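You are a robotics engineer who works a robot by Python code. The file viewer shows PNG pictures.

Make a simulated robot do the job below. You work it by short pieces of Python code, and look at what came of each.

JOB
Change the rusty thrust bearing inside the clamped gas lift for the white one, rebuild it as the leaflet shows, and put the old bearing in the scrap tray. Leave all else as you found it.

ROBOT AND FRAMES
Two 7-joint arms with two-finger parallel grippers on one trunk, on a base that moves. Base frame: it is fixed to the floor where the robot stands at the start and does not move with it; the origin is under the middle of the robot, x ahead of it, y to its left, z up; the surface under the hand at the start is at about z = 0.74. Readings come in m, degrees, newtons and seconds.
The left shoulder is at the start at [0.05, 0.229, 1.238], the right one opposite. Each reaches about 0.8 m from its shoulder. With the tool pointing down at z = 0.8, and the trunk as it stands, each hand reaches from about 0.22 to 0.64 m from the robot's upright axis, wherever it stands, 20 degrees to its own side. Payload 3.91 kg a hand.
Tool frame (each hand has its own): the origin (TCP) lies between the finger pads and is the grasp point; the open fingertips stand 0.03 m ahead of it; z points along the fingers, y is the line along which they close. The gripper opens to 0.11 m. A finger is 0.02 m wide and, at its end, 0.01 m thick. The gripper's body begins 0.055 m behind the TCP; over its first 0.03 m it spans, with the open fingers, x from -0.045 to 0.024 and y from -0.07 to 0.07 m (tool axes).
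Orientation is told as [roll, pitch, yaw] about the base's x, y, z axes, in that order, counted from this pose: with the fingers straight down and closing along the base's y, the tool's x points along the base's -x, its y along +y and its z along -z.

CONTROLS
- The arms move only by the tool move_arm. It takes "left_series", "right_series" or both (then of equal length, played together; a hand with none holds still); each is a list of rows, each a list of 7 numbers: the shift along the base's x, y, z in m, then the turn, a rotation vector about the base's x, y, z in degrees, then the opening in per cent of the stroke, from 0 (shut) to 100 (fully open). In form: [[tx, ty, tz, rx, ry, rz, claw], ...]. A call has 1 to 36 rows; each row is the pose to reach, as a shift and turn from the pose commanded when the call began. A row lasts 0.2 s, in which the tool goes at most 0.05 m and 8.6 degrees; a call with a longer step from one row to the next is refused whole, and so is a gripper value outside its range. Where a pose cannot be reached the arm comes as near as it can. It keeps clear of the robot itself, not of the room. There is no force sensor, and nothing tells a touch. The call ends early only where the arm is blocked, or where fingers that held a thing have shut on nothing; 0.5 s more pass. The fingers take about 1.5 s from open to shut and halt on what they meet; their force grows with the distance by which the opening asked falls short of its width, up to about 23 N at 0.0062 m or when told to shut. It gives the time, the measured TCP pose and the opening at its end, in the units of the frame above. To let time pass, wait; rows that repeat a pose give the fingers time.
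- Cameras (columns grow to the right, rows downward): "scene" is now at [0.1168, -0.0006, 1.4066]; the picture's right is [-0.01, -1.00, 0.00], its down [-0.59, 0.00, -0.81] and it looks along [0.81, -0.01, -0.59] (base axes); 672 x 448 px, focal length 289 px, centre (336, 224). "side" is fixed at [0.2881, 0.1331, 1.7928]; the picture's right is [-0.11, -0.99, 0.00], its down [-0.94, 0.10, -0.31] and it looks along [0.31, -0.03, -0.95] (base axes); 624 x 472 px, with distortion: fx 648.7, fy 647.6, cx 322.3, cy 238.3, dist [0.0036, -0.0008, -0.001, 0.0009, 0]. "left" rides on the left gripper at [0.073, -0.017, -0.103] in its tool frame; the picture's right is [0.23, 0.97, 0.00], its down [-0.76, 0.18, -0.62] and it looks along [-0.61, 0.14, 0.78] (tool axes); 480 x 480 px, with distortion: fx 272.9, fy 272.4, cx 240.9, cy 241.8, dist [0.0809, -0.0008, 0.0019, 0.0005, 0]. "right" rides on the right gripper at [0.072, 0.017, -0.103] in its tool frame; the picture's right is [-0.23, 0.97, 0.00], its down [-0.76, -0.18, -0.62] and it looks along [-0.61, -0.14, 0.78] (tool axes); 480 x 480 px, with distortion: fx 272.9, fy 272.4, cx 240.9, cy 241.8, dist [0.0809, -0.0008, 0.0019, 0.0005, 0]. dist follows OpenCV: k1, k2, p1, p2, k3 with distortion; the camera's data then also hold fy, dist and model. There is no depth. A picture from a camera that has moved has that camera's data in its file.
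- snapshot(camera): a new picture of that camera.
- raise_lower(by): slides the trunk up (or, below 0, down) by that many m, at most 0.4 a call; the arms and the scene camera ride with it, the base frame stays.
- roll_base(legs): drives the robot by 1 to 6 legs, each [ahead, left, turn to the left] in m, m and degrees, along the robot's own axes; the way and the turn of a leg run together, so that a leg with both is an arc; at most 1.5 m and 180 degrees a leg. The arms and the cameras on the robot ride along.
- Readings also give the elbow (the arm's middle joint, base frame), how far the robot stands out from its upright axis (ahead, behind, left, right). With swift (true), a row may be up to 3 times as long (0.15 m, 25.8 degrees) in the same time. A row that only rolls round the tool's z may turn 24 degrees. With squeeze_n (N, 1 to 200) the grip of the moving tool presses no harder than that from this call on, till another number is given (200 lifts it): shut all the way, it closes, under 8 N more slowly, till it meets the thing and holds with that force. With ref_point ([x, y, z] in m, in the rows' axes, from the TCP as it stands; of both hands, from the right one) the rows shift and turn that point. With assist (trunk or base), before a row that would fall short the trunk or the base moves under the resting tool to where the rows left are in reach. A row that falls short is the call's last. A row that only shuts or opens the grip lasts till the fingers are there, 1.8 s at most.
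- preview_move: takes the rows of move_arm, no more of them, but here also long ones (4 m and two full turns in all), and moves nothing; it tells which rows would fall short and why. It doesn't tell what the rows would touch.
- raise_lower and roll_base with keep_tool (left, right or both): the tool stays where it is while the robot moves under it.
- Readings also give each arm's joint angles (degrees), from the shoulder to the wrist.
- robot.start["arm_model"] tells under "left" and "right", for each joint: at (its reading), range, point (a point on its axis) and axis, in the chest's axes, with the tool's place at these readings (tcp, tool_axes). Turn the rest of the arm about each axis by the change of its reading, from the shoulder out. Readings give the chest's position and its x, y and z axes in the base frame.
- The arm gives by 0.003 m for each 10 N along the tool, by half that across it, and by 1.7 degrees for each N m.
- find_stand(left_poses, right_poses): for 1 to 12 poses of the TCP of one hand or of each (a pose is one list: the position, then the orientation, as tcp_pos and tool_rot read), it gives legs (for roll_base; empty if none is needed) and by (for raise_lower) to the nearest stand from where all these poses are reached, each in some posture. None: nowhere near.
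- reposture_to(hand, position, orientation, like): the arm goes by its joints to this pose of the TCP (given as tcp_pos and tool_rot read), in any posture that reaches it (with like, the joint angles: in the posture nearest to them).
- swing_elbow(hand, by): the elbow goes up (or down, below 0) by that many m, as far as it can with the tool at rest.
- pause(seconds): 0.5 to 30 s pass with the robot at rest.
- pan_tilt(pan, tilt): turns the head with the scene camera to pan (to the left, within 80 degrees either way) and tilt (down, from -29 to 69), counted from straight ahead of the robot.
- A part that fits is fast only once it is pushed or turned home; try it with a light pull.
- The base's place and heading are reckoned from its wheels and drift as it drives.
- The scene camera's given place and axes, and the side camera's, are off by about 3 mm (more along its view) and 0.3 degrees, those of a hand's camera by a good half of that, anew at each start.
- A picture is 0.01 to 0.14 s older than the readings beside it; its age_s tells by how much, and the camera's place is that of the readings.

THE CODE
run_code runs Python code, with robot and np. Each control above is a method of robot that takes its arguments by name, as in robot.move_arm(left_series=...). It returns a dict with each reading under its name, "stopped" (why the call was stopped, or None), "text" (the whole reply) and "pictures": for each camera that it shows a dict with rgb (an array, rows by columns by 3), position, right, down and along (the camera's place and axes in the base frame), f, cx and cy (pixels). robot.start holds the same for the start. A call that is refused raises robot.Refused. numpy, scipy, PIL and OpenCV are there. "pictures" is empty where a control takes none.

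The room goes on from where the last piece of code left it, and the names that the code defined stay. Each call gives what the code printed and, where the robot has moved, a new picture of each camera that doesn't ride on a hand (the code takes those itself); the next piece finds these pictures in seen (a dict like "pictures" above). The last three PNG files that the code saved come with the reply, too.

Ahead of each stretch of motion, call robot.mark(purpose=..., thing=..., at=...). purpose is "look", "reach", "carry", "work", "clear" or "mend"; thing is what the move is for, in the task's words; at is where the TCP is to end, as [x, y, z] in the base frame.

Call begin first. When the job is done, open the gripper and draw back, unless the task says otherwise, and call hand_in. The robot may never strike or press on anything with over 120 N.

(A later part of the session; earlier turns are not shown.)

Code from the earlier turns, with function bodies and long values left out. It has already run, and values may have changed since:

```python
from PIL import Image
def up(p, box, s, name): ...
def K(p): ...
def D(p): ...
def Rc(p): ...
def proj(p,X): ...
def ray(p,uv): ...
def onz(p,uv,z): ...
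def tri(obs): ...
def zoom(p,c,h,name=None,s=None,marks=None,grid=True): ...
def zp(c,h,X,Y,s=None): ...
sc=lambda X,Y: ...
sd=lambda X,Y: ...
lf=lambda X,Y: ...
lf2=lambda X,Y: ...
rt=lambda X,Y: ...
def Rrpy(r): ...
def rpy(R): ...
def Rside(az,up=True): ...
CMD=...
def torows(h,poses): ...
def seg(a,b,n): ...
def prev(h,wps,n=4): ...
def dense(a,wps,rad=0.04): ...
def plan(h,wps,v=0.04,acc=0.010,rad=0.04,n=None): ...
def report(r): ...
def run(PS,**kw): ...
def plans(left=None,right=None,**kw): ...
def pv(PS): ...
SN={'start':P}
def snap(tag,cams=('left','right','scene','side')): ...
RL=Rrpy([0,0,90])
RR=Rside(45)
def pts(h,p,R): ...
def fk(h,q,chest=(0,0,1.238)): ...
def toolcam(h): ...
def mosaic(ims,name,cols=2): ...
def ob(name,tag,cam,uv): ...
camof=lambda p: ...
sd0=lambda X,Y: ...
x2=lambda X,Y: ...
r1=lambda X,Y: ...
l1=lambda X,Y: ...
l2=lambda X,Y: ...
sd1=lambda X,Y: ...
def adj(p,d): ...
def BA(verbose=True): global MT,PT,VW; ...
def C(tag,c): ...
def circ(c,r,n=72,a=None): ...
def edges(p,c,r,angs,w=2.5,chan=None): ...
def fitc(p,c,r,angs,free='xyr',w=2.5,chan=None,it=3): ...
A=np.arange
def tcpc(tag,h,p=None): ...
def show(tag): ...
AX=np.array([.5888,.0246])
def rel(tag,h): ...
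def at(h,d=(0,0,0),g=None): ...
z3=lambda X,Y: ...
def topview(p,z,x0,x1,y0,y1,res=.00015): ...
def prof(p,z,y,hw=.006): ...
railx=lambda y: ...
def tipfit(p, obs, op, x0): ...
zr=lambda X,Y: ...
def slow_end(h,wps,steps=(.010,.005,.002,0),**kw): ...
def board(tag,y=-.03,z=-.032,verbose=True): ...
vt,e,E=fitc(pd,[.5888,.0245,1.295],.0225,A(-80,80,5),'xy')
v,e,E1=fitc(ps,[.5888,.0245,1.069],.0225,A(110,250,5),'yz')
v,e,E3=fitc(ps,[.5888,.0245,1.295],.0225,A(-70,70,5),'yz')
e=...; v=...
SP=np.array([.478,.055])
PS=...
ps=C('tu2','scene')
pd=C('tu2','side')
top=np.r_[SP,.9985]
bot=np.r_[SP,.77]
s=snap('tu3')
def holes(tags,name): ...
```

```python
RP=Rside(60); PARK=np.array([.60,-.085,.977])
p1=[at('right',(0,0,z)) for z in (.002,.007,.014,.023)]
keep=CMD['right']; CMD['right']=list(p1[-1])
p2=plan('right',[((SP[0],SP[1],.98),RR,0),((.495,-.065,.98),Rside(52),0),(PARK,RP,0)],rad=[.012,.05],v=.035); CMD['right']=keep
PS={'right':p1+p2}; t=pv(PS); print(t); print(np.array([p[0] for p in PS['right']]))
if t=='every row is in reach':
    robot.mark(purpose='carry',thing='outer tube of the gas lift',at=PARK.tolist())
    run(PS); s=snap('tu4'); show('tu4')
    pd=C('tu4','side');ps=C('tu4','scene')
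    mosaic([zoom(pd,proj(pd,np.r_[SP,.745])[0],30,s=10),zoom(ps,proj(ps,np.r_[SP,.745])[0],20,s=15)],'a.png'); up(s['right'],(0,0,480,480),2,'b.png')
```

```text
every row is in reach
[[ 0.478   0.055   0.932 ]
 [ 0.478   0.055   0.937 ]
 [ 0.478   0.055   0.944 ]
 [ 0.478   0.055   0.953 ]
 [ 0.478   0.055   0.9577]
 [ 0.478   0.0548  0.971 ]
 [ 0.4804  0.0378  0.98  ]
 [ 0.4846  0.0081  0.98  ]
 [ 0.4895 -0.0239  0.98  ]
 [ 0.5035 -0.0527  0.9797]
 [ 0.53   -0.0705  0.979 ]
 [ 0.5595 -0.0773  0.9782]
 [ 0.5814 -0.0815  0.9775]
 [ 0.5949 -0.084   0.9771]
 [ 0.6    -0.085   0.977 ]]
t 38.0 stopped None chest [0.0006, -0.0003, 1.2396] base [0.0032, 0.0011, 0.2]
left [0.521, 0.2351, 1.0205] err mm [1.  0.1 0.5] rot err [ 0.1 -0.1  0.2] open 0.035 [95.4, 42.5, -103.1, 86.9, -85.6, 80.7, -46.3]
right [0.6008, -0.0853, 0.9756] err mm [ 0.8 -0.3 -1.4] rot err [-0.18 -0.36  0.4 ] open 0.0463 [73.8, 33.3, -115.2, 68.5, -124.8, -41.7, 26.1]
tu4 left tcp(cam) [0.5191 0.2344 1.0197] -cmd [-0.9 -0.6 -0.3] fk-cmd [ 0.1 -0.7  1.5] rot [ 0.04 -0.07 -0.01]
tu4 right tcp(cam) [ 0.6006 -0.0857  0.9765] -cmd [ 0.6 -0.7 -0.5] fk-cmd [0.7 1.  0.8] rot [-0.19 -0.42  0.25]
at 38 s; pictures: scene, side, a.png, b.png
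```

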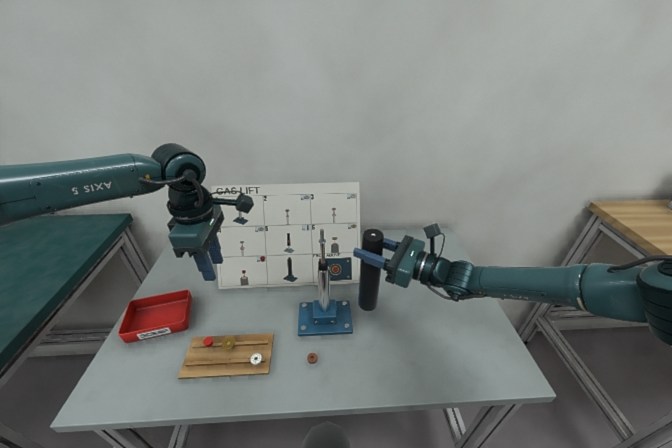

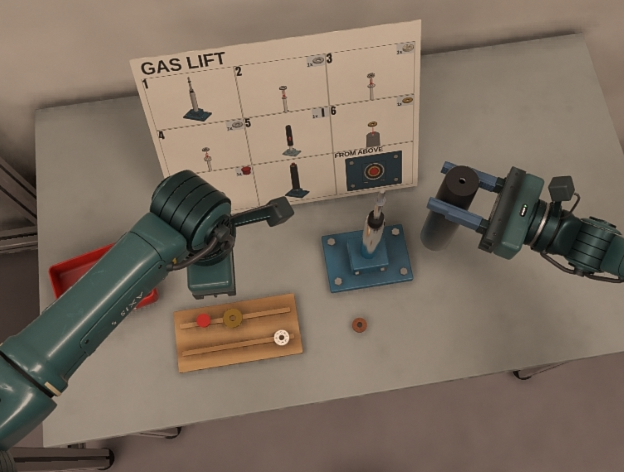

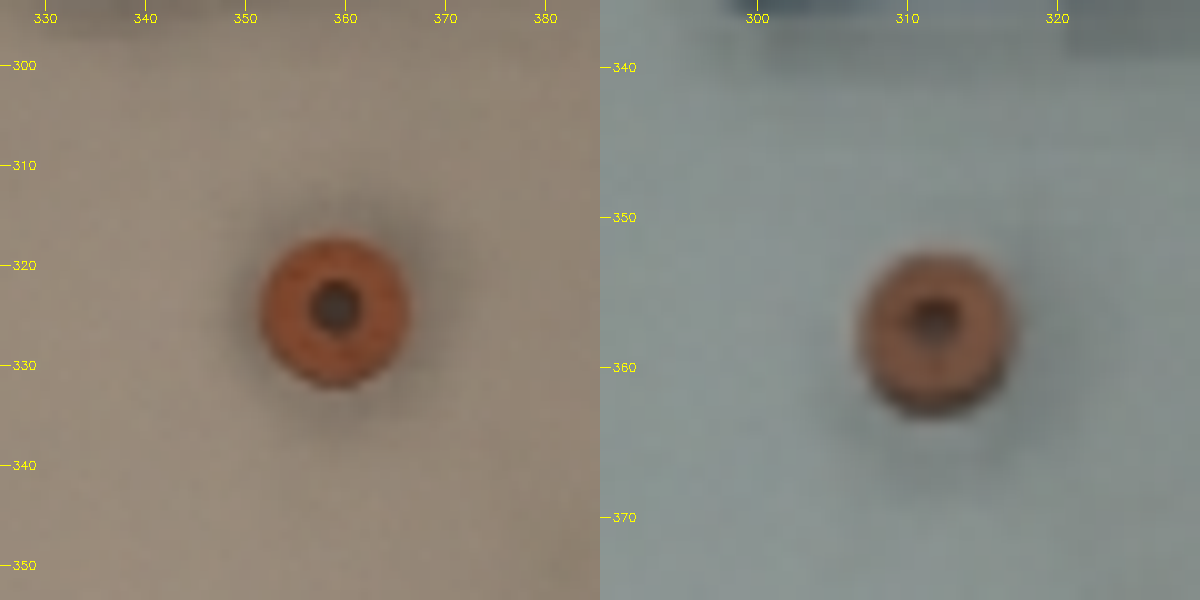

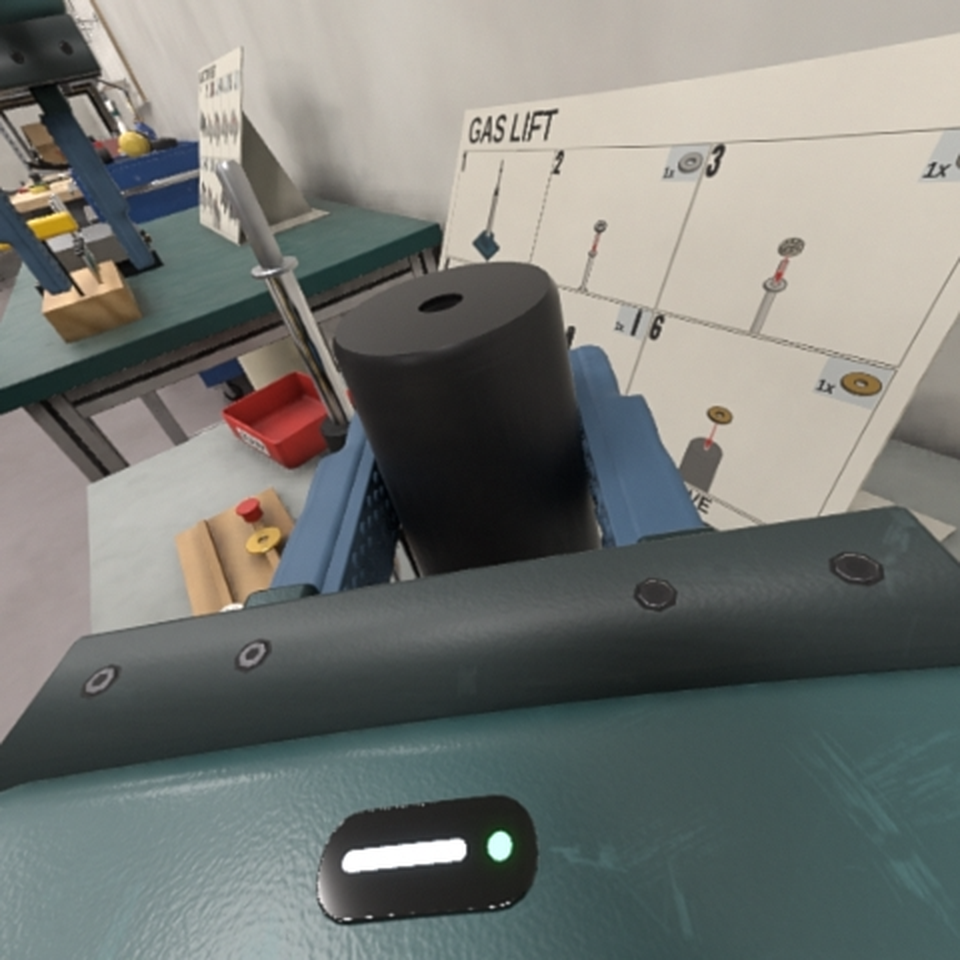

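```python
holes(['tu1','tu2','tu3','tu4'],'a.png')
ims=[np.clip(zoom(SN[t]['right'],(219,152),15,s=14).astype(float)*2,0,255).astype(np.uint8) for t in ('tu1','tu2','tu3','tu4')]
ims+=[np.clip(zoom(SN[t]['scene'],proj(C(t,'scene'),SN[t]['cmd']['right'][0]+[0,0,.039])[0],15,s=14).astype(float)*1.5,0,255).astype(np.uint8) for t in ('tu1','tu2','tu3','tu4')]
mosaic(ims,'b.png',4)
c1=proj(pd,np.r_[SP,.745])[0];c2=proj(ps,np.r_[SP,.745])[0]
print(tri([(pd,zp(c1,30,336,308,10)),(ps,zp(c2,20,336,320,15))]))
print(onz(pd,zp(c1,30,336,308,10),.748))
```

```text
(array([0.4773, 0.0511, 0.7463]), [array([ 0.1, -0.1]), array([-0.1,  0. ])])
[0.4769 0.0515 0.748 ]
at 38 s; pictures: a.png, b.png
```

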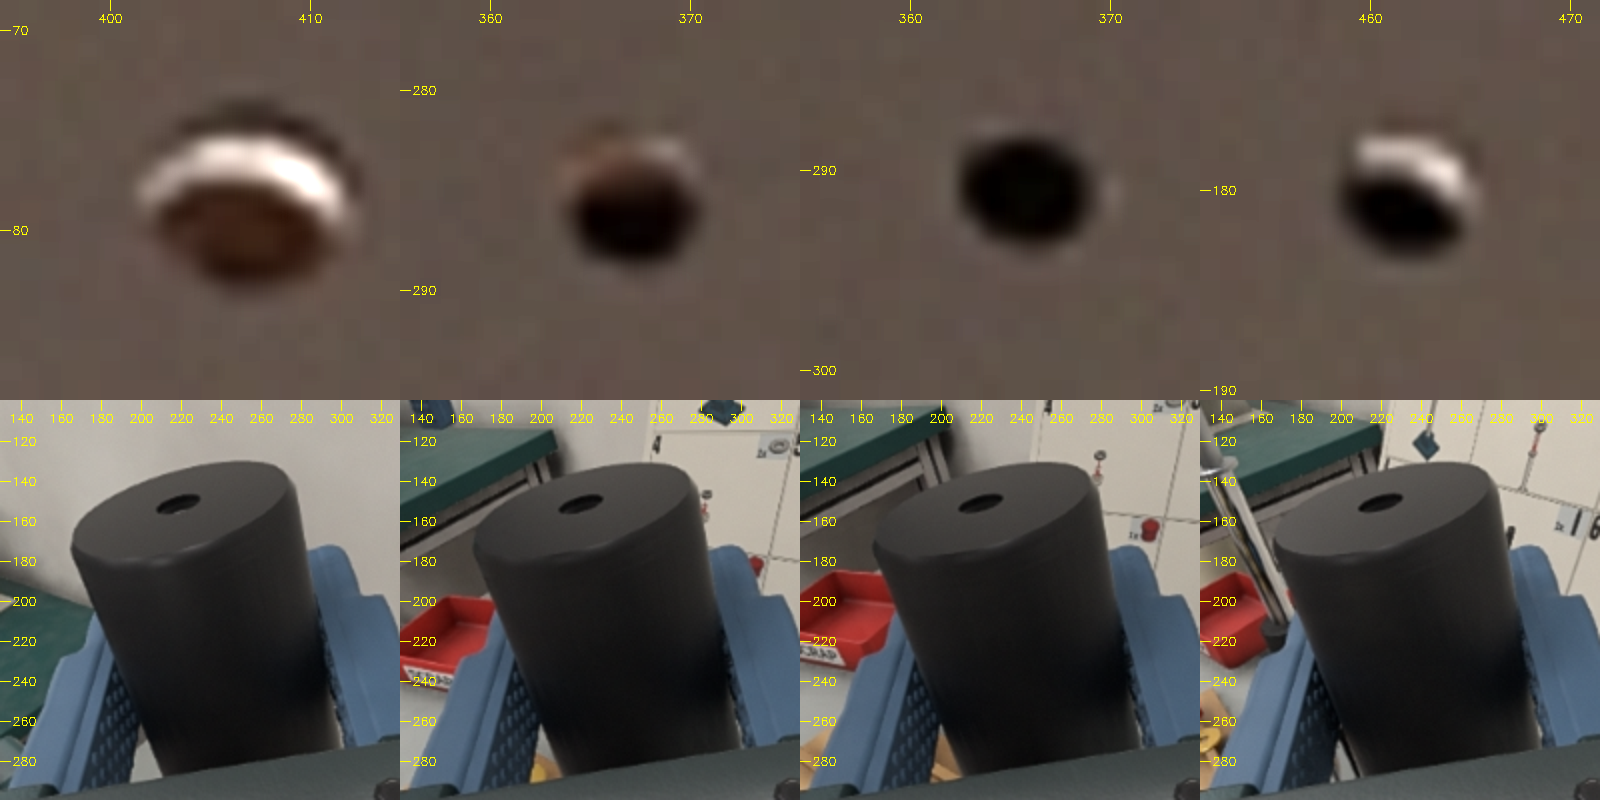

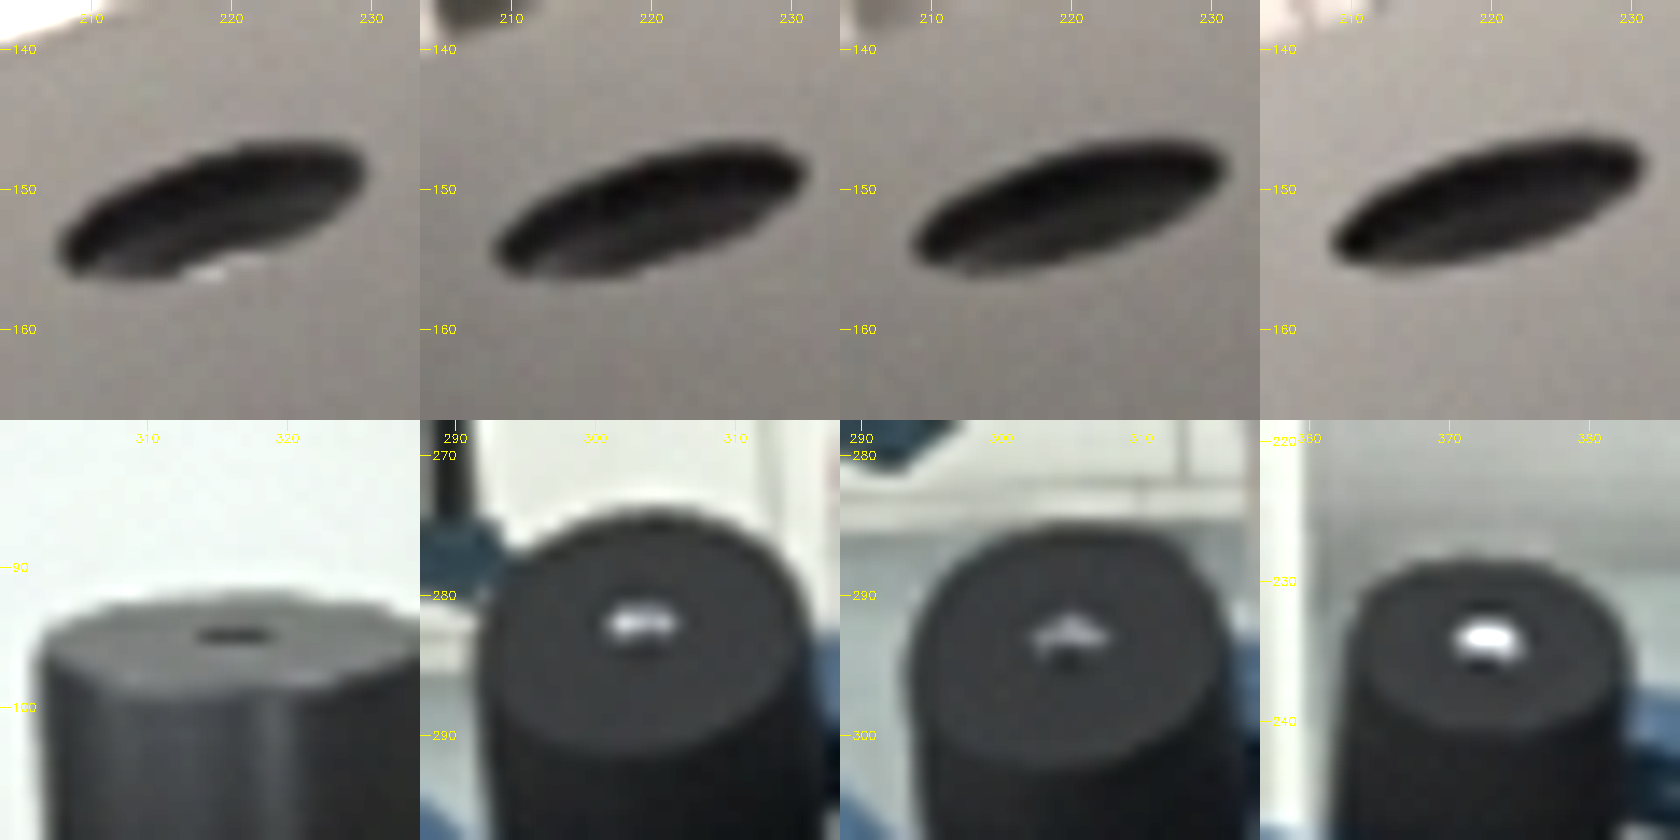

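```python
SP2=np.array([.478,-.005])
PS=plans(right=[((.51,-.06,.975),Rside(52),0),(np.r_[SP2,.969],RR,0)],rad=.05)
t=pv(PS);print(t)
if t=='every row is in reach':
    robot.mark(purpose='carry',thing='outer tube with the stuck washer',at=[*SP2,.969])
    run(PS); snap('tu5')
    robot.mark(purpose='work',thing='outer tube: tap the stuck washer out',at=[*SP2,.929])
    run({'right':[at('right',(0,0,z)) for z in (-.048,-.041,-.040)]}); s=snap('tu6'); show('tu6')
def holes2(tags,name):
    ims=[np.clip(zoom(SN[t][c],proj(C(t,c),SN[t]['cmd']['right'][0]+[0,0,.039])[0],10,s=20).astype(float)*1.7,0,255).astype(np.uint8) for c in ('side','scene') for t in tags]
    for t in tags: ims.append(zoom(SN[t]['right'],(230,200),100,s=2))
    mosaic(ims,name,len(tags))
holes2(['tu5','tu6'],'a.png')
```

```text
every row is in reach
t 39.8 stopped None chest [0.0001, 0.0002, 1.2371] base [0.0032, 0.0011, 0.2]
left [0.521, 0.2352, 1.0206] err mm [1.  0.2 0.6] rot err [ 0.  -0.1  0.2] open 0.035 [95.5, 42.6, -103.1, 86.9, -85.5, 80.9, -46.3]
right [0.4794, -0.0057, 0.9688] err mm [ 1.4 -0.7 -0.2] rot err [0.18 0.08 0.  ] open 0.0463 [47.8, 38.2, -90.1, 103.7, -69.3, -30.6, -56.3]
t 40.9 stopped None chest [0.0, 0.0001, 1.2371] base [0.0032, 0.0011, 0.2]
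left [0.5209, 0.2352, 1.0205] err mm [0.9 0.2 0.5] rot err [ 0.1 -0.1  0.2] open 0.035 [95.5, 42.6, -103.1, 86.9, -85.5, 80.9, -46.3]
right [0.478, -0.0057, 0.9303] err mm [ 0.  -0.7  1.3] rot err [0.17 0.1  0.3 ] open 0.0463 [43.7, 35.8, -90.0, 97.0, -80.7, -31.2, -47.4]
tu6 left tcp(cam) [0.519  0.2345 1.0197] -cmd [-1.  -0.5 -0.3] fk-cmd [-0.2  0.3 -0.2] rot [ 0.03 -0.07 -0.01]
tu6 right tcp(cam) [ 0.4783 -0.0071  0.9293] -cmd [ 0.3 -2.1  0.3] fk-cmd [-0.3 -1.1  1.1] rot [ 0.18 -0.07  0.14]
at 41 s; pictures: scene, side, a.png
```

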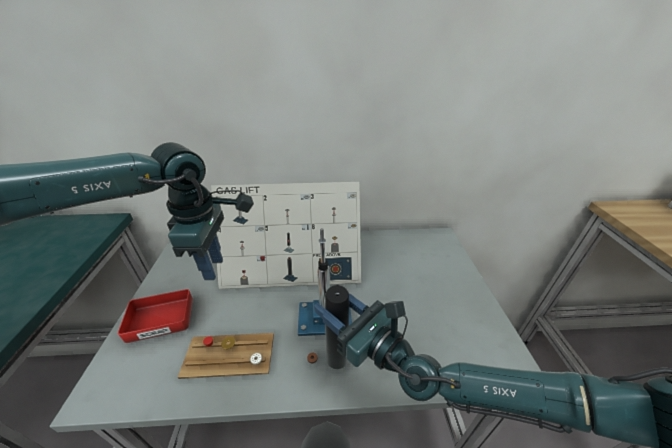

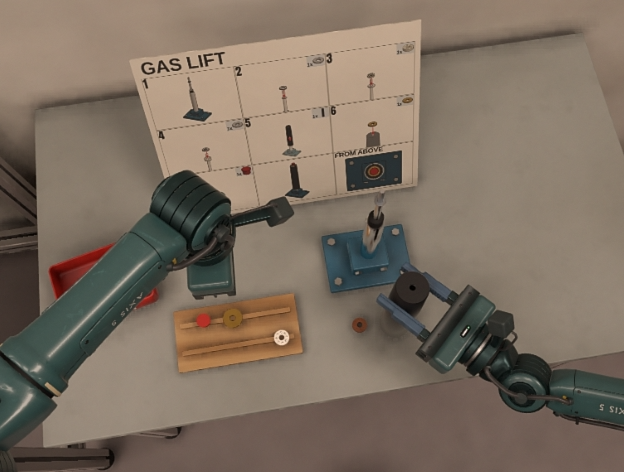

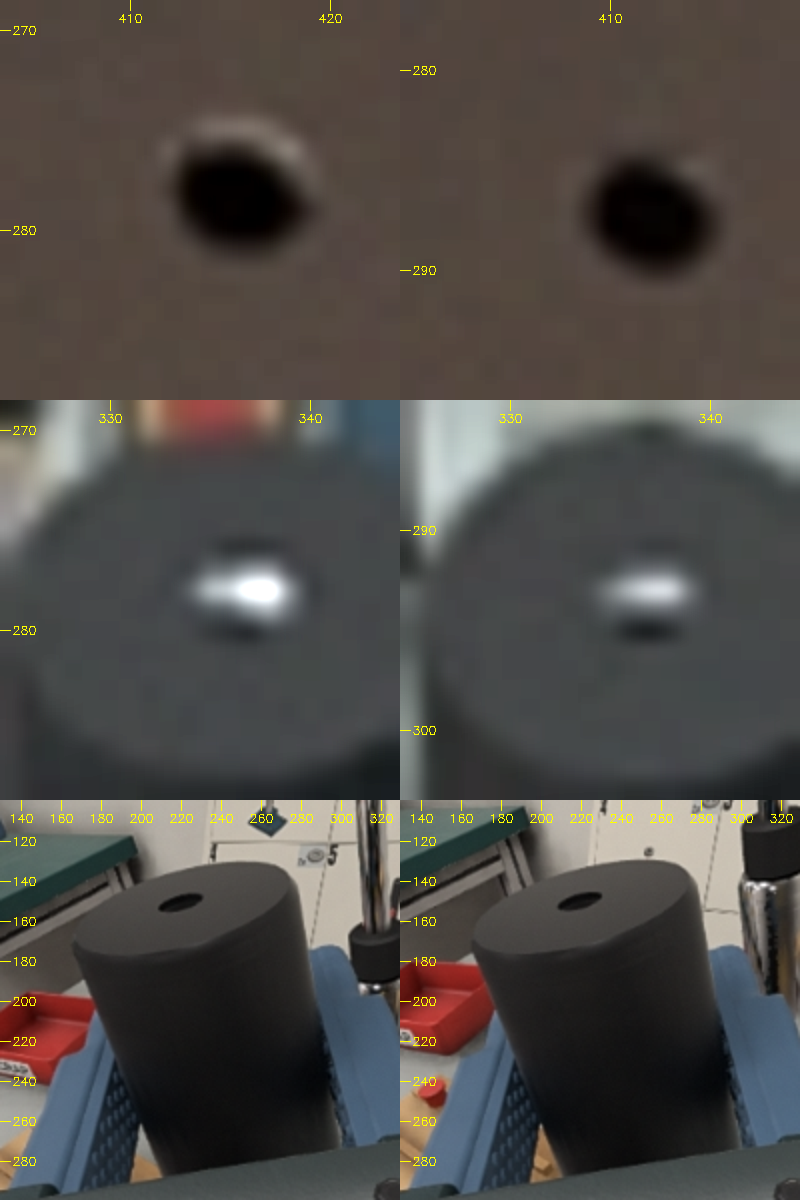

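```python
p1=[at('right',(0,0,z)) for z in (.003,.010,.021)]
keep=CMD['right']; CMD['right']=list(p1[-1])
p2=plan('right',[((SP2[0],SP2[1],.978),RR,0),((.51,-.07,.978),Rside(52),0),(PARK,RP,0)],rad=[.012,.04],v=.04); CMD['right']=keep
PR=p1+p2
PILE=np.array([.4771,.0513])
PLf=[at('left')]*6+plan('left',[((PILE[0],PILE[1]+.01,.87),RL,33),(np.r_[PILE,.792],RL,33)],rad=.05,v=.035,acc=.008)
n=max(len(PR),len(PLf)); PS={'right':PR+[PR[-1]]*(n-len(PR)),'left':PLf+[PLf[-1]]*(n-len(PLf))}
print([round(float(np.min(np.linalg.norm(pts('left',*a[:2])[:,None]-pts('right',*b[:2])[None],axis=2))),3) for a,b in zip(PS['left'],PS['right'])])
t=pv(PS);print(t,n)
if t=='every row is in reach':
    robot.mark(purpose='reach',thing='rusty thrust bearing',at=[*PILE,.774])
    run(PS); s=snap('ru0'); show('ru0')
    up(s['left'],(0,0,480,480),2,'a.png'); zoom(s['left'],(245,185),40,'b.png'); holes2(['tu4','ru0'],'c.png')
```

```text
[0.192, 0.19, 0.188, 0.187, 0.185, 0.199, 0.214, 0.214, 0.199, 0.177, 0.151, 0.125, 0.101, 0.085, 0.082, 0.091, 0.102, 0.11, 0.114]
every row is in reach 19
t 44.9 stopped None chest [0.0008, -0.0009, 1.237] base [0.0032, 0.0011, 0.2]
left [0.4777, 0.0528, 0.7908] err mm [ 0.6  1.5 -1.2] rot err [ 0.  -0.1  0.1] open 0.035 [71.2, 11.8, -111.0, 68.1, -99.6, 60.8, -27.5]
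right [0.6002, -0.0833, 0.9771] err mm [0.2 1.7 0.1] rot err [ 0.   0.  -0.1] open 0.0463 [71.9, 34.8, -110.7, 69.9, -128.6, -39.1, 27.5]
ru0 left tcp(cam) [0.4766 0.0528 0.7922] -cmd [-0.5  1.5  0.2] fk-cmd [ 0.2  2.5 -0.5] rot [ 0.08 -0.07 -0.06]
ru0 right tcp(cam) [ 0.6002 -0.0854  0.9775] -cmd [ 0.2 -0.4  0.5] fk-cmd [-0.5  0.5  1.9] rot [ 0.06 -0.11 -0.05]
at 45 s; pictures: scene, side, a.png, b.png, c.png
```

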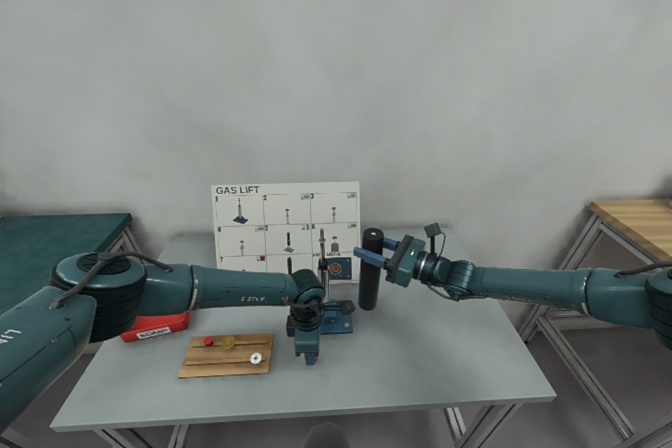

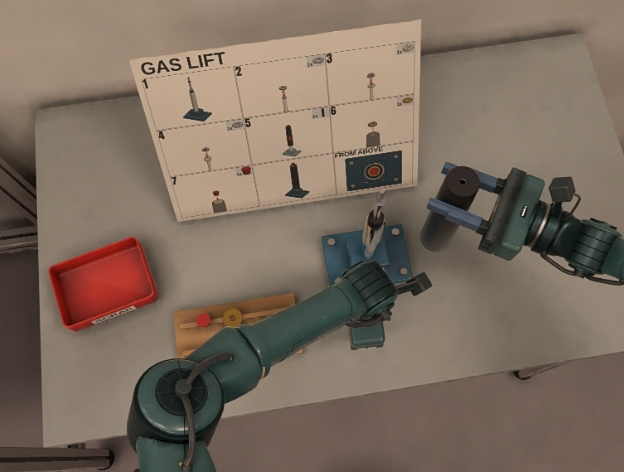

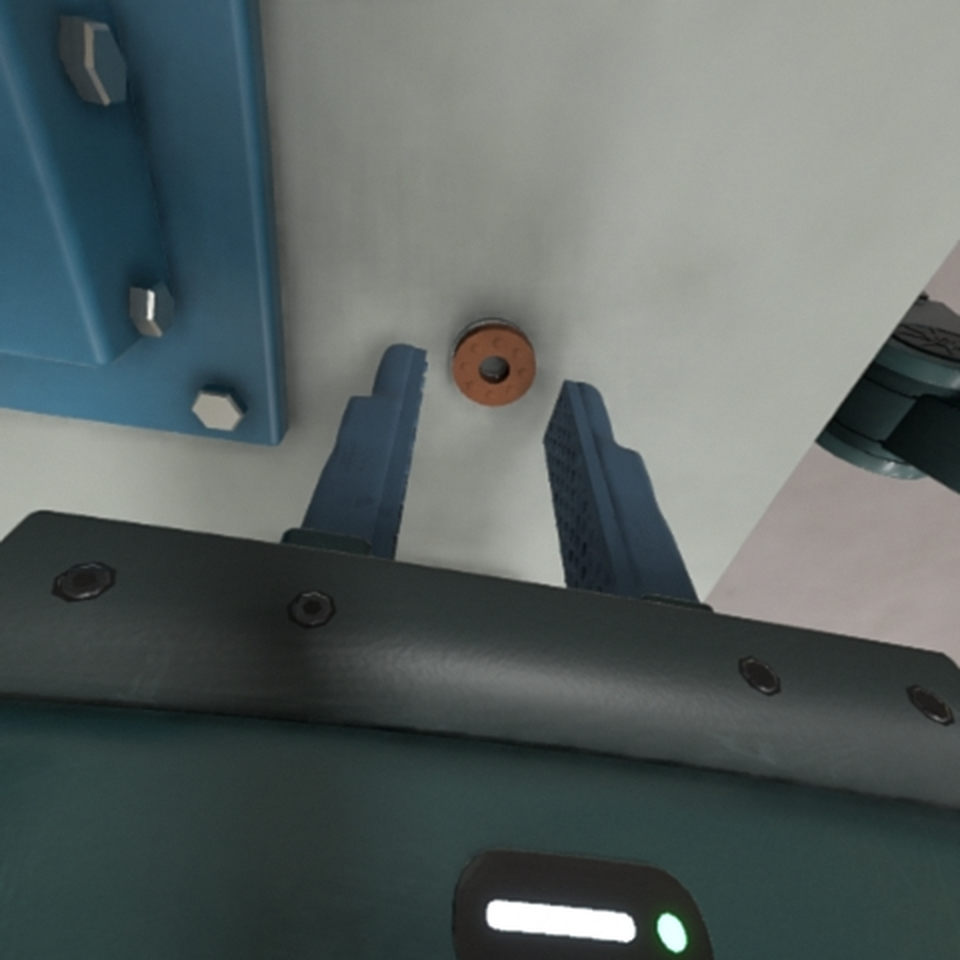

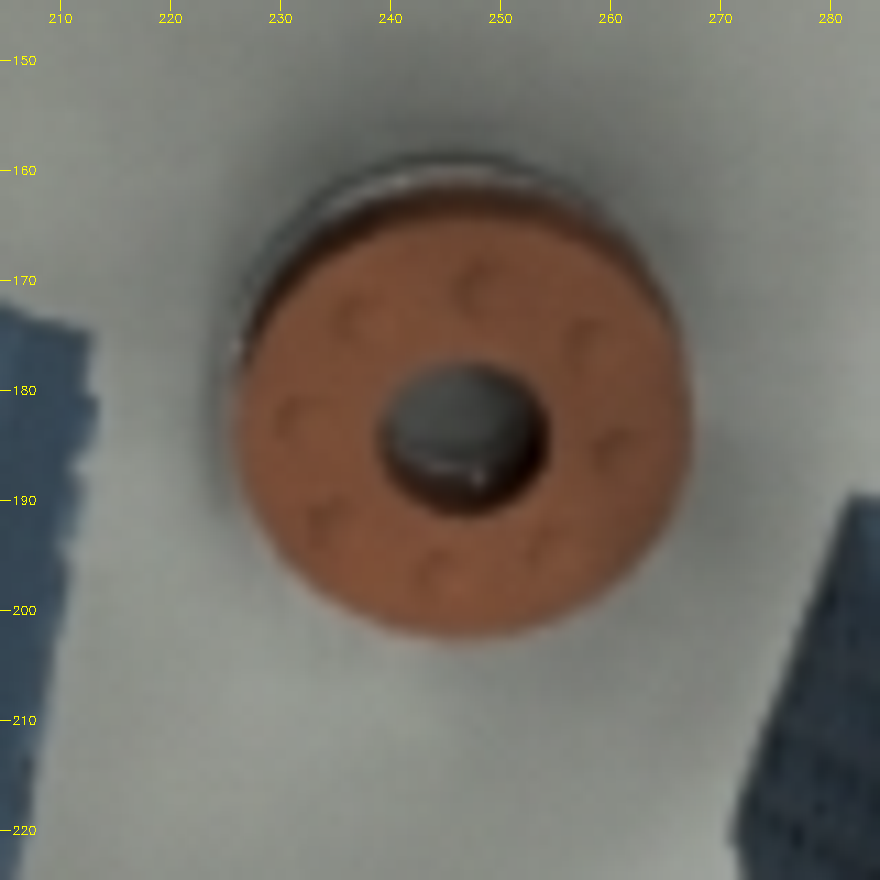

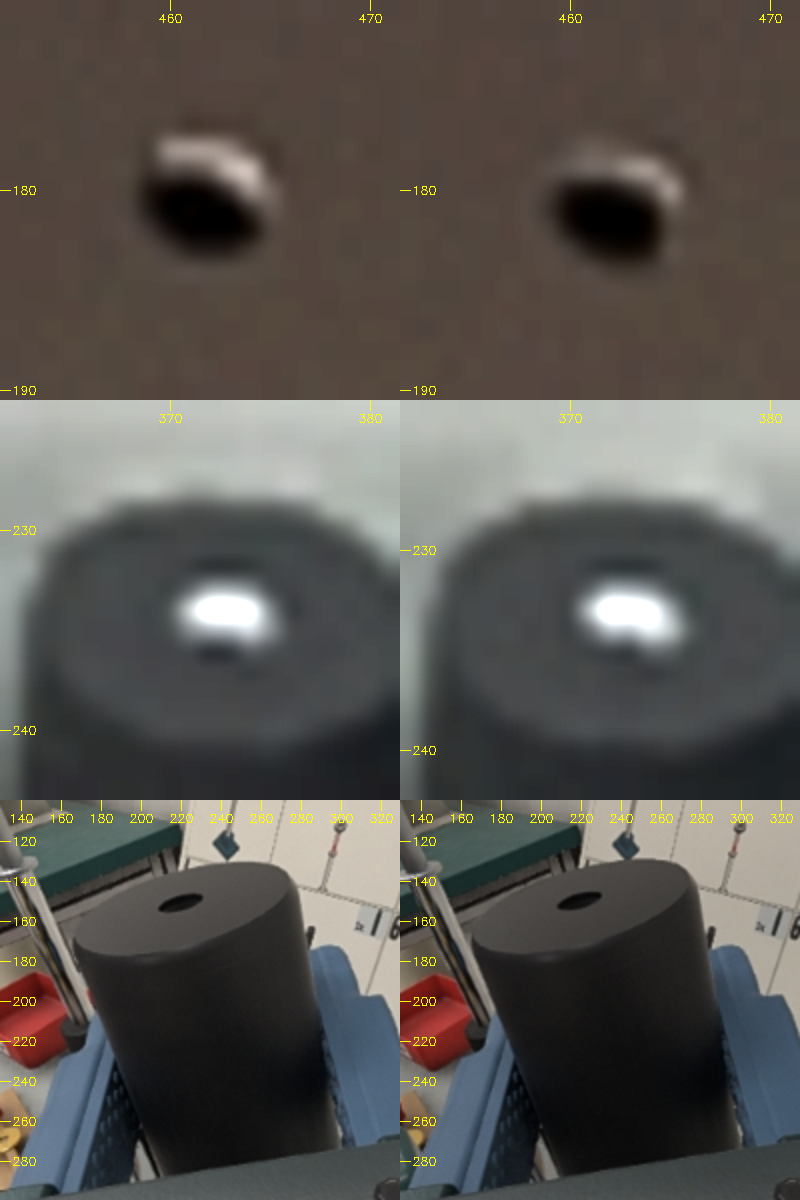

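```python
p=rel('ru0','left')
red=lambda im:im[...,0]*0.3+im[...,1]*.59+im[...,2]*.11
vh,e,Eh=fitc(p,onz(p,zp((245,185),40,464,439),-.045),.0048,A(0,360,10),'xyr',w=1.5);print('hole',vh*1e3,e)
vo,e,Eo=fitc(p,vh[:3],.0125,A(-10,190,5),'xyr',w=1.5,chan=red);print('outer',vo*1e3,e)
vo2,e,Eo2=fitc(p,vh[:3],.0125,A(-10,190,5),'r',w=1.5,chan=red);print('outer',vo2*1e3,e)
zoom(p,(245,185),30,'a.png',marks=np.r_[Eh,Eo])
ob('pile','ru0','left',proj(p,vh[:3])[0]); ob('pile','start','side',zp(c1,30,336,308,10))
ob('boltNL','ru0','left',x2(218,411))
# white bearing and brass washer on the board
for tag,c0,nm in (('br3',x2(815,78),'bear'),('tu1',zp((240,150),150,428,109,2),'bear'),('br4',zp((245,200),75,300,293,4),'brb'),('tu1',zp((240,150),150,319,241,2),'brb')):
    q=C(tag,'left'); v,e,E=fitc(q,onz(q,c0,.759),.0048,A(0,360,10),'xyr',w=2); print(tag,nm,v,e); ob(nm,tag,'left',proj(q,v[:3])[0])
q=C('tu4','side'); v,e,E=fitc(q,[.508,.256,.757],.016,A(0,360,10),'xyr',w=2);print(v,e); ob('brb','start','side',proj(q,v[:3])[0])
MT0={k:v.copy() for k,v in MT.items()}
BA()
q=C('br3','left'); v,e,E=fitc(q,PT['bear'],.0125,A(30,200,5),'r',w=2);print('white r',v,e); zoom(q,(407,50),50,'b.png',marks=E)
show('ru0');show('br4')
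```

```text
hole [ -1.6358  -0.8425 -45.       4.4869] 0.055
outer [ -1.6298  -0.9238 -45.      12.149 ] 0.063
outer [ -1.6358  -0.8425 -45.      12.0935] 0.063
br3 bear [0.4654 0.1794 0.759  0.0046] 0.027
tu1 bear [0.4658 0.1782 0.759  0.0043] 0.01
br4 brb [0.5073 0.2558 0.759  0.0051] 0.056
tu1 brb [0.5066 0.2538 0.759  0.0051] 0.077
[0.5071 0.2549 0.757  0.0161] 0.291
('start', 'scene') rms 0.18 max cap 0.56
('start', 'side') rms 0.12 max brb 0.37
('start', 'left') rms 0.17 max brass 0.47
('pre', 'left') rms 0.19 max bdNL 0.49
('pre', 'right') rms 0.14 max cap 0.27
('start', 'right') rms 0.18 max boltNR 0.46
('ru0', 'left') rms 0.05 max boltNL 0.06
('br3', 'left') rms 0.04 max bear 0.05
('tu1', 'left') rms 0.15 max bear 0.21
('cap3', 'left') rms 0.12 max bdNL 0.21
('br4', 'left') rms 0.1 max brb 0.1
[ 0.3 -0. ] [ 0.1 -0.1] [-0.5  0.2] [0. 0.] [ 0.3 -0.2] [-0.4  0. ] [-0.   0.2] [0.  0.3] [ 0.3 -0.2] [-0.1 -0.2] [ 0.1 -0.1] [-0.   0.5] [-0.1 -1.4] 
scene [ 3.11  4.41  2.42 -0.41 -0.14 -0.13] [1.75 2.09 1.59 0.15 0.13 0.11]
side [ 1.74  0.4  -1.79 -0.13 -0.03  0.08] [1.74 1.71 1.85 0.1  0.1  0.1 ]
left [-1.69 -1.37  2.42 -0.04  0.04 -0.01] [0.26 0.27 0.71 0.09 0.08 0.08]
right [-0.6  -1.05 -4.43  0.01  0.1  -0.05] [0.31 0.33 0.74 0.1  0.09 0.09]
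('br3', 'left') [-0.22 -0.46 -0.19  0.01 -0.   -0.01]
('br4', 'left') [ 0.53 -0.65 -0.1   0.02  0.02  0.  ]
('cap3', 'left') [-0.02  0.46  0.05 -0.02 -0.    0.01]
('pre', 'left') [ 0.5  -0.05 -0.43  0.03  0.09  0.01]
('pre', 'right') [-1.11  1.04  0.27 -0.02 -0.03 -0.01]
('ru0', 'left') [-0.72 -0.1  -0.16  0.   -0.03 -0.  ]
('start', 'left') [-0.01  0.7  -0.02 -0.03 -0.02 -0.01]
('start', 'right') [ 0.3   0.16 -0.09 -0.02  0.02  0.03]
('tu1', 'left') [-0.41  0.29  0.21 -0.03 -0.03 -0.02]
[0.2477 0.8005]
cap [0.5882 0.0244 1.0438]
brass [0.5884 0.0239 1.0275]
boltNR [ 0.5557 -0.0318  0.7574]
boltNL [0.5503 0.0781 0.7566]
boltFL [0.6201 0.0818 0.7571]
boltFR [ 0.6264 -0.0283  0.7558]
bear [0.4669 0.1788 0.7613]
bdFR [0.5405 0.153  0.747 ]
bdNR [0.442  0.1477 0.7455]
bdFL [0.5309 0.3529 0.747 ]
r1R [0.4693 0.1595 0.7535]
r2R [0.5127 0.1616 0.7541]
r1L [0.4573 0.3362 0.76  ]
r2L [0.5031 0.3404 0.756 ]
i2 [0.8321 0.0796 0.971 ]
w2 [0.8109 0.1353 0.9393]
b3 [0.8176 0.0012 0.9398]
i6 [ 0.795  -0.0569  0.8949]
w6 [ 0.7746 -0.0011  0.8653]
c7 [0.7163 0.2655 0.7867]
i7 [0.7375 0.2095 0.8194]
fa [ 0.729  -0.0035  0.783 ]
i4 [0.7809 0.2111 0.8959]
bdNL [0.4308 0.3467 0.7472]
pile [0.476  0.0514 0.7484]
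brb [0.5069 0.2549 0.7588]
white r [0.4669 0.1788 0.7613 0.0121] 0.032
ru0 left tcp(cam) [0.4774 0.0528 0.7922] -cmd [0.3 1.5 0.2] fk-cmd [ 0.2  2.5 -0.5] rot [ 0.08 -0.1  -0.07]
ru0 right tcp(cam) [ 0.6002 -0.0854  0.9775] -cmd [ 0.2 -0.4  0.5] fk-cmd [-0.5  0.5  1.9] rot [ 0.06 -0.11 -0.05]
br4 left tcp(cam) [0.507 0.256 0.787] -cmd [-0.8  1.   0.4] fk-cmd [-0.8  1.  -0.8] rot [0.02 0.01 0.1 ]
at 45 s; pictures: a.png, b.png
```

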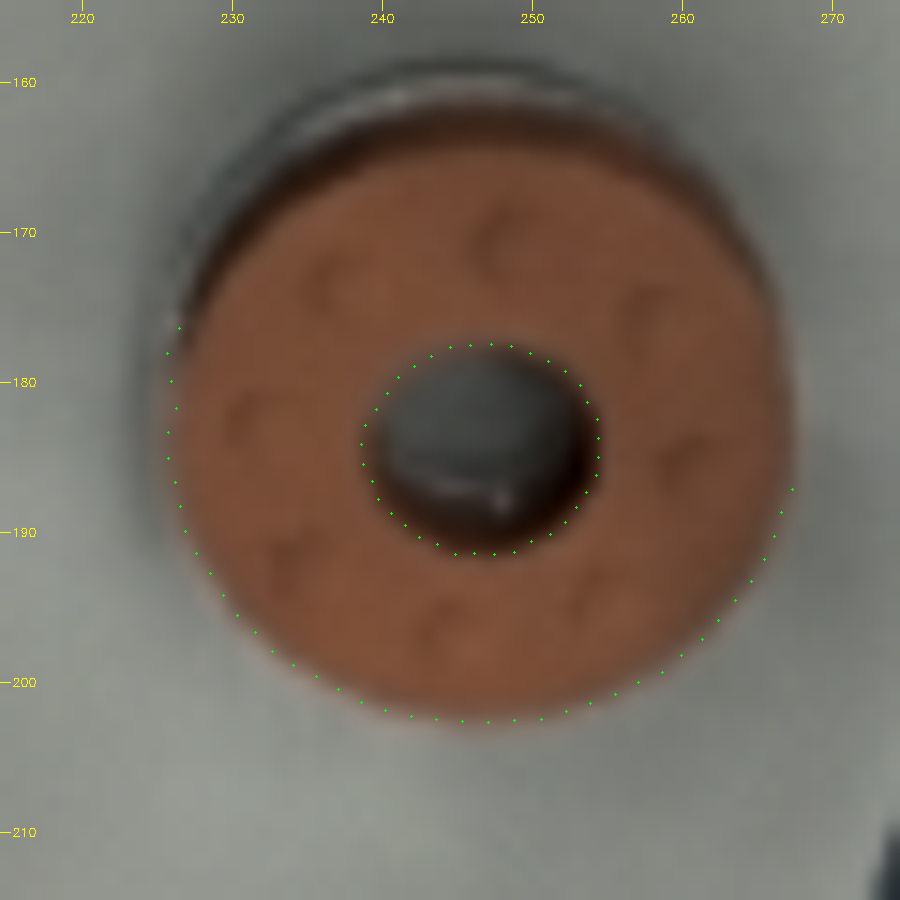

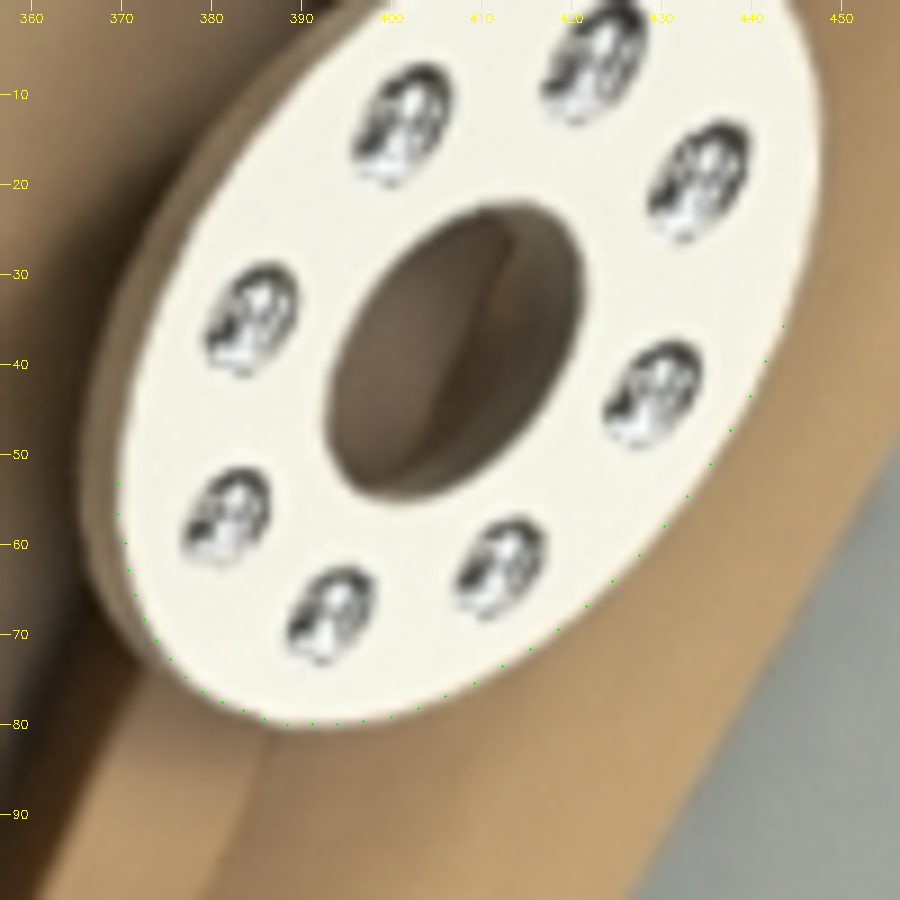

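```python
d=np.array([-.0013,-.0010,-.0166])
robot.mark(purpose='reach',thing='rusty thrust bearing',at=(CMD['left'][0]+d).tolist())
run(plans(left=[at('left',d)],acc=.004)); s=snap('ru1',('left',)); show('ru1')
def bearfit(tag,z0,xy=(0,0),rh=.0045,angs=A(-10,190,5)):
    p=rel(tag,'left')
    vh,e,Eh=fitc(p,[*xy,z0],rh,A(0,360,10),'xyr',w=2.5,chan=red)
    vo,e2,Eo=fitc(p,vh[:3],.012,angs,'r',w=2,chan=red)
    o=p['position']; c=o+(vh[:3]-o)*.012/vo[3]
    print(tag,'hole',(vh*1e3).round(2),e,'R',round(vo[3]*1e3,3),e2,'=> centre for R=12:',(c*1e3).round(2))
    return c,zoom(p,(245,197),40,s=7,marks=np.r_[Eh,Eo])
c,im=bearfit('ru1',-.0272); Image.fromarray(im).save('a.png')
```

```text
t 46.0 stopped None chest [0.0008, -0.0009, 1.237] base [0.0032, 0.0011, 0.2]
left [0.4763, 0.0518, 0.7743] err mm [ 0.5  1.5 -1.1] rot err [ 0.  -0.1  0.1] open 0.035 [69.2, 10.3, -111.3, 65.1, -100.1, 59.4, -28.4]
right [0.6002, -0.0832, 0.9771] err mm [0.2 1.8 0.1] rot err [-0.  0.  0.] open 0.0463 [71.9, 34.8, -110.7, 69.9, -128.6, -39.1, 27.5]
ru1 left tcp(cam) [0.4776 0.0506 0.7747] -cmd [ 1.8  0.3 -0.7] fk-cmd [ 0.1  0.1 -0.3] rot [ 0.13 -0.22  0.05]
ru1 hole [ -0.6    0.77 -27.2    4.48] 0.057 R 12.011 0.063 => centre for R=12: [ -0.59   0.7  -27.09]
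at 46 s; pictures: scene, side, a.png
```

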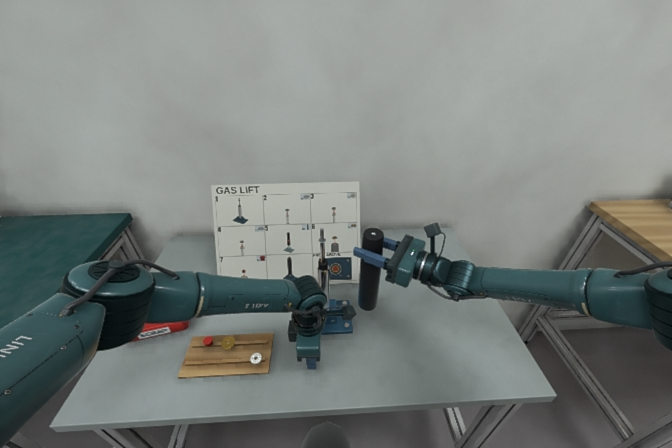

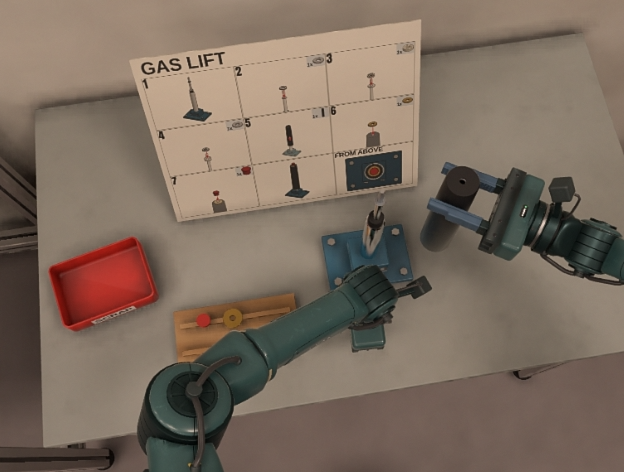

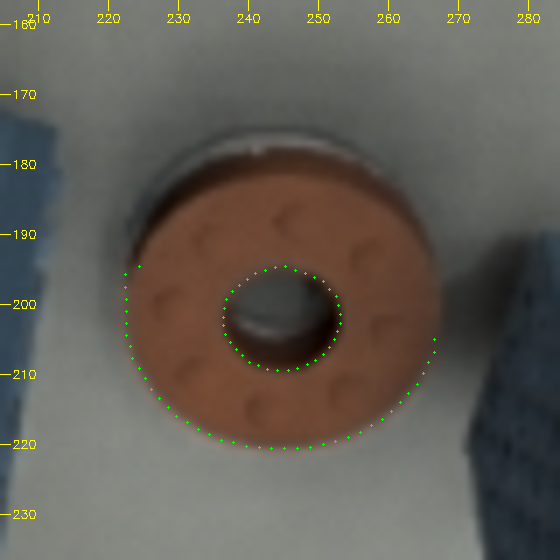

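```python
r=run({'left':[at('left',g=0)]},squeeze_n=12); s=snap('ru2',('left',)); RUG=CMD['left'][0].copy()
robot.mark(purpose='carry',thing='rusty thrust bearing',at=(RUG+[0,0,.025]).tolist())
run({'left':[at('left',(0,0,z)) for z in (.002,.008,.017,.025)]}); s2=snap('ru3')
mosaic([zoom(s['left'],(245,190),50,s=6),zoom(s2['left'],(245,190),50,s=6)],'a.png')
zoom(s2['side'],(105,283),64,'b.png'); zoom(SN['tu4']['scene'],(156,315),45,'c.png')
```

```text
t 47.3 stopped None chest [0.0008, -0.0009, 1.237] base [0.0032, 0.0011, 0.2]
left [0.4762, 0.0516, 0.7745] err mm [ 0.4  1.3 -0.9] rot err [-0.1 -0.   0.1] open 0.0231 [69.2, 10.3, -111.2, 65.0, -99.9, 59.5, -28.6]
right [0.6002, -0.0832, 0.9771] err mm [0.2 1.8 0.1] rot err [-0.   0.  -0.2] open 0.0463 [71.9, 34.8, -110.7, 69.9, -128.6, -39.1, 27.5]
t 48.5 stopped None chest [0.0007, -0.0009, 1.237] base [0.0032, 0.0011, 0.2]
left [0.4766, 0.0495, 0.7997] err mm [ 0.8 -0.8 -0.7] rot err [-0.1 -0.   0.1] open 0.0231 [72.1, 12.0, -110.5, 69.7, -99.6, 61.7, -26.6]
right [0.6002, -0.0832, 0.9771] err mm [0.2 1.8 0.1] rot err [-0.02 -0.1  -0.  ] open 0.0463 [71.9, 34.8, -110.7, 69.9, -128.6, -39.1, 27.5]
at 49 s; pictures: scene, side, a.png, b.png, c.png
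```

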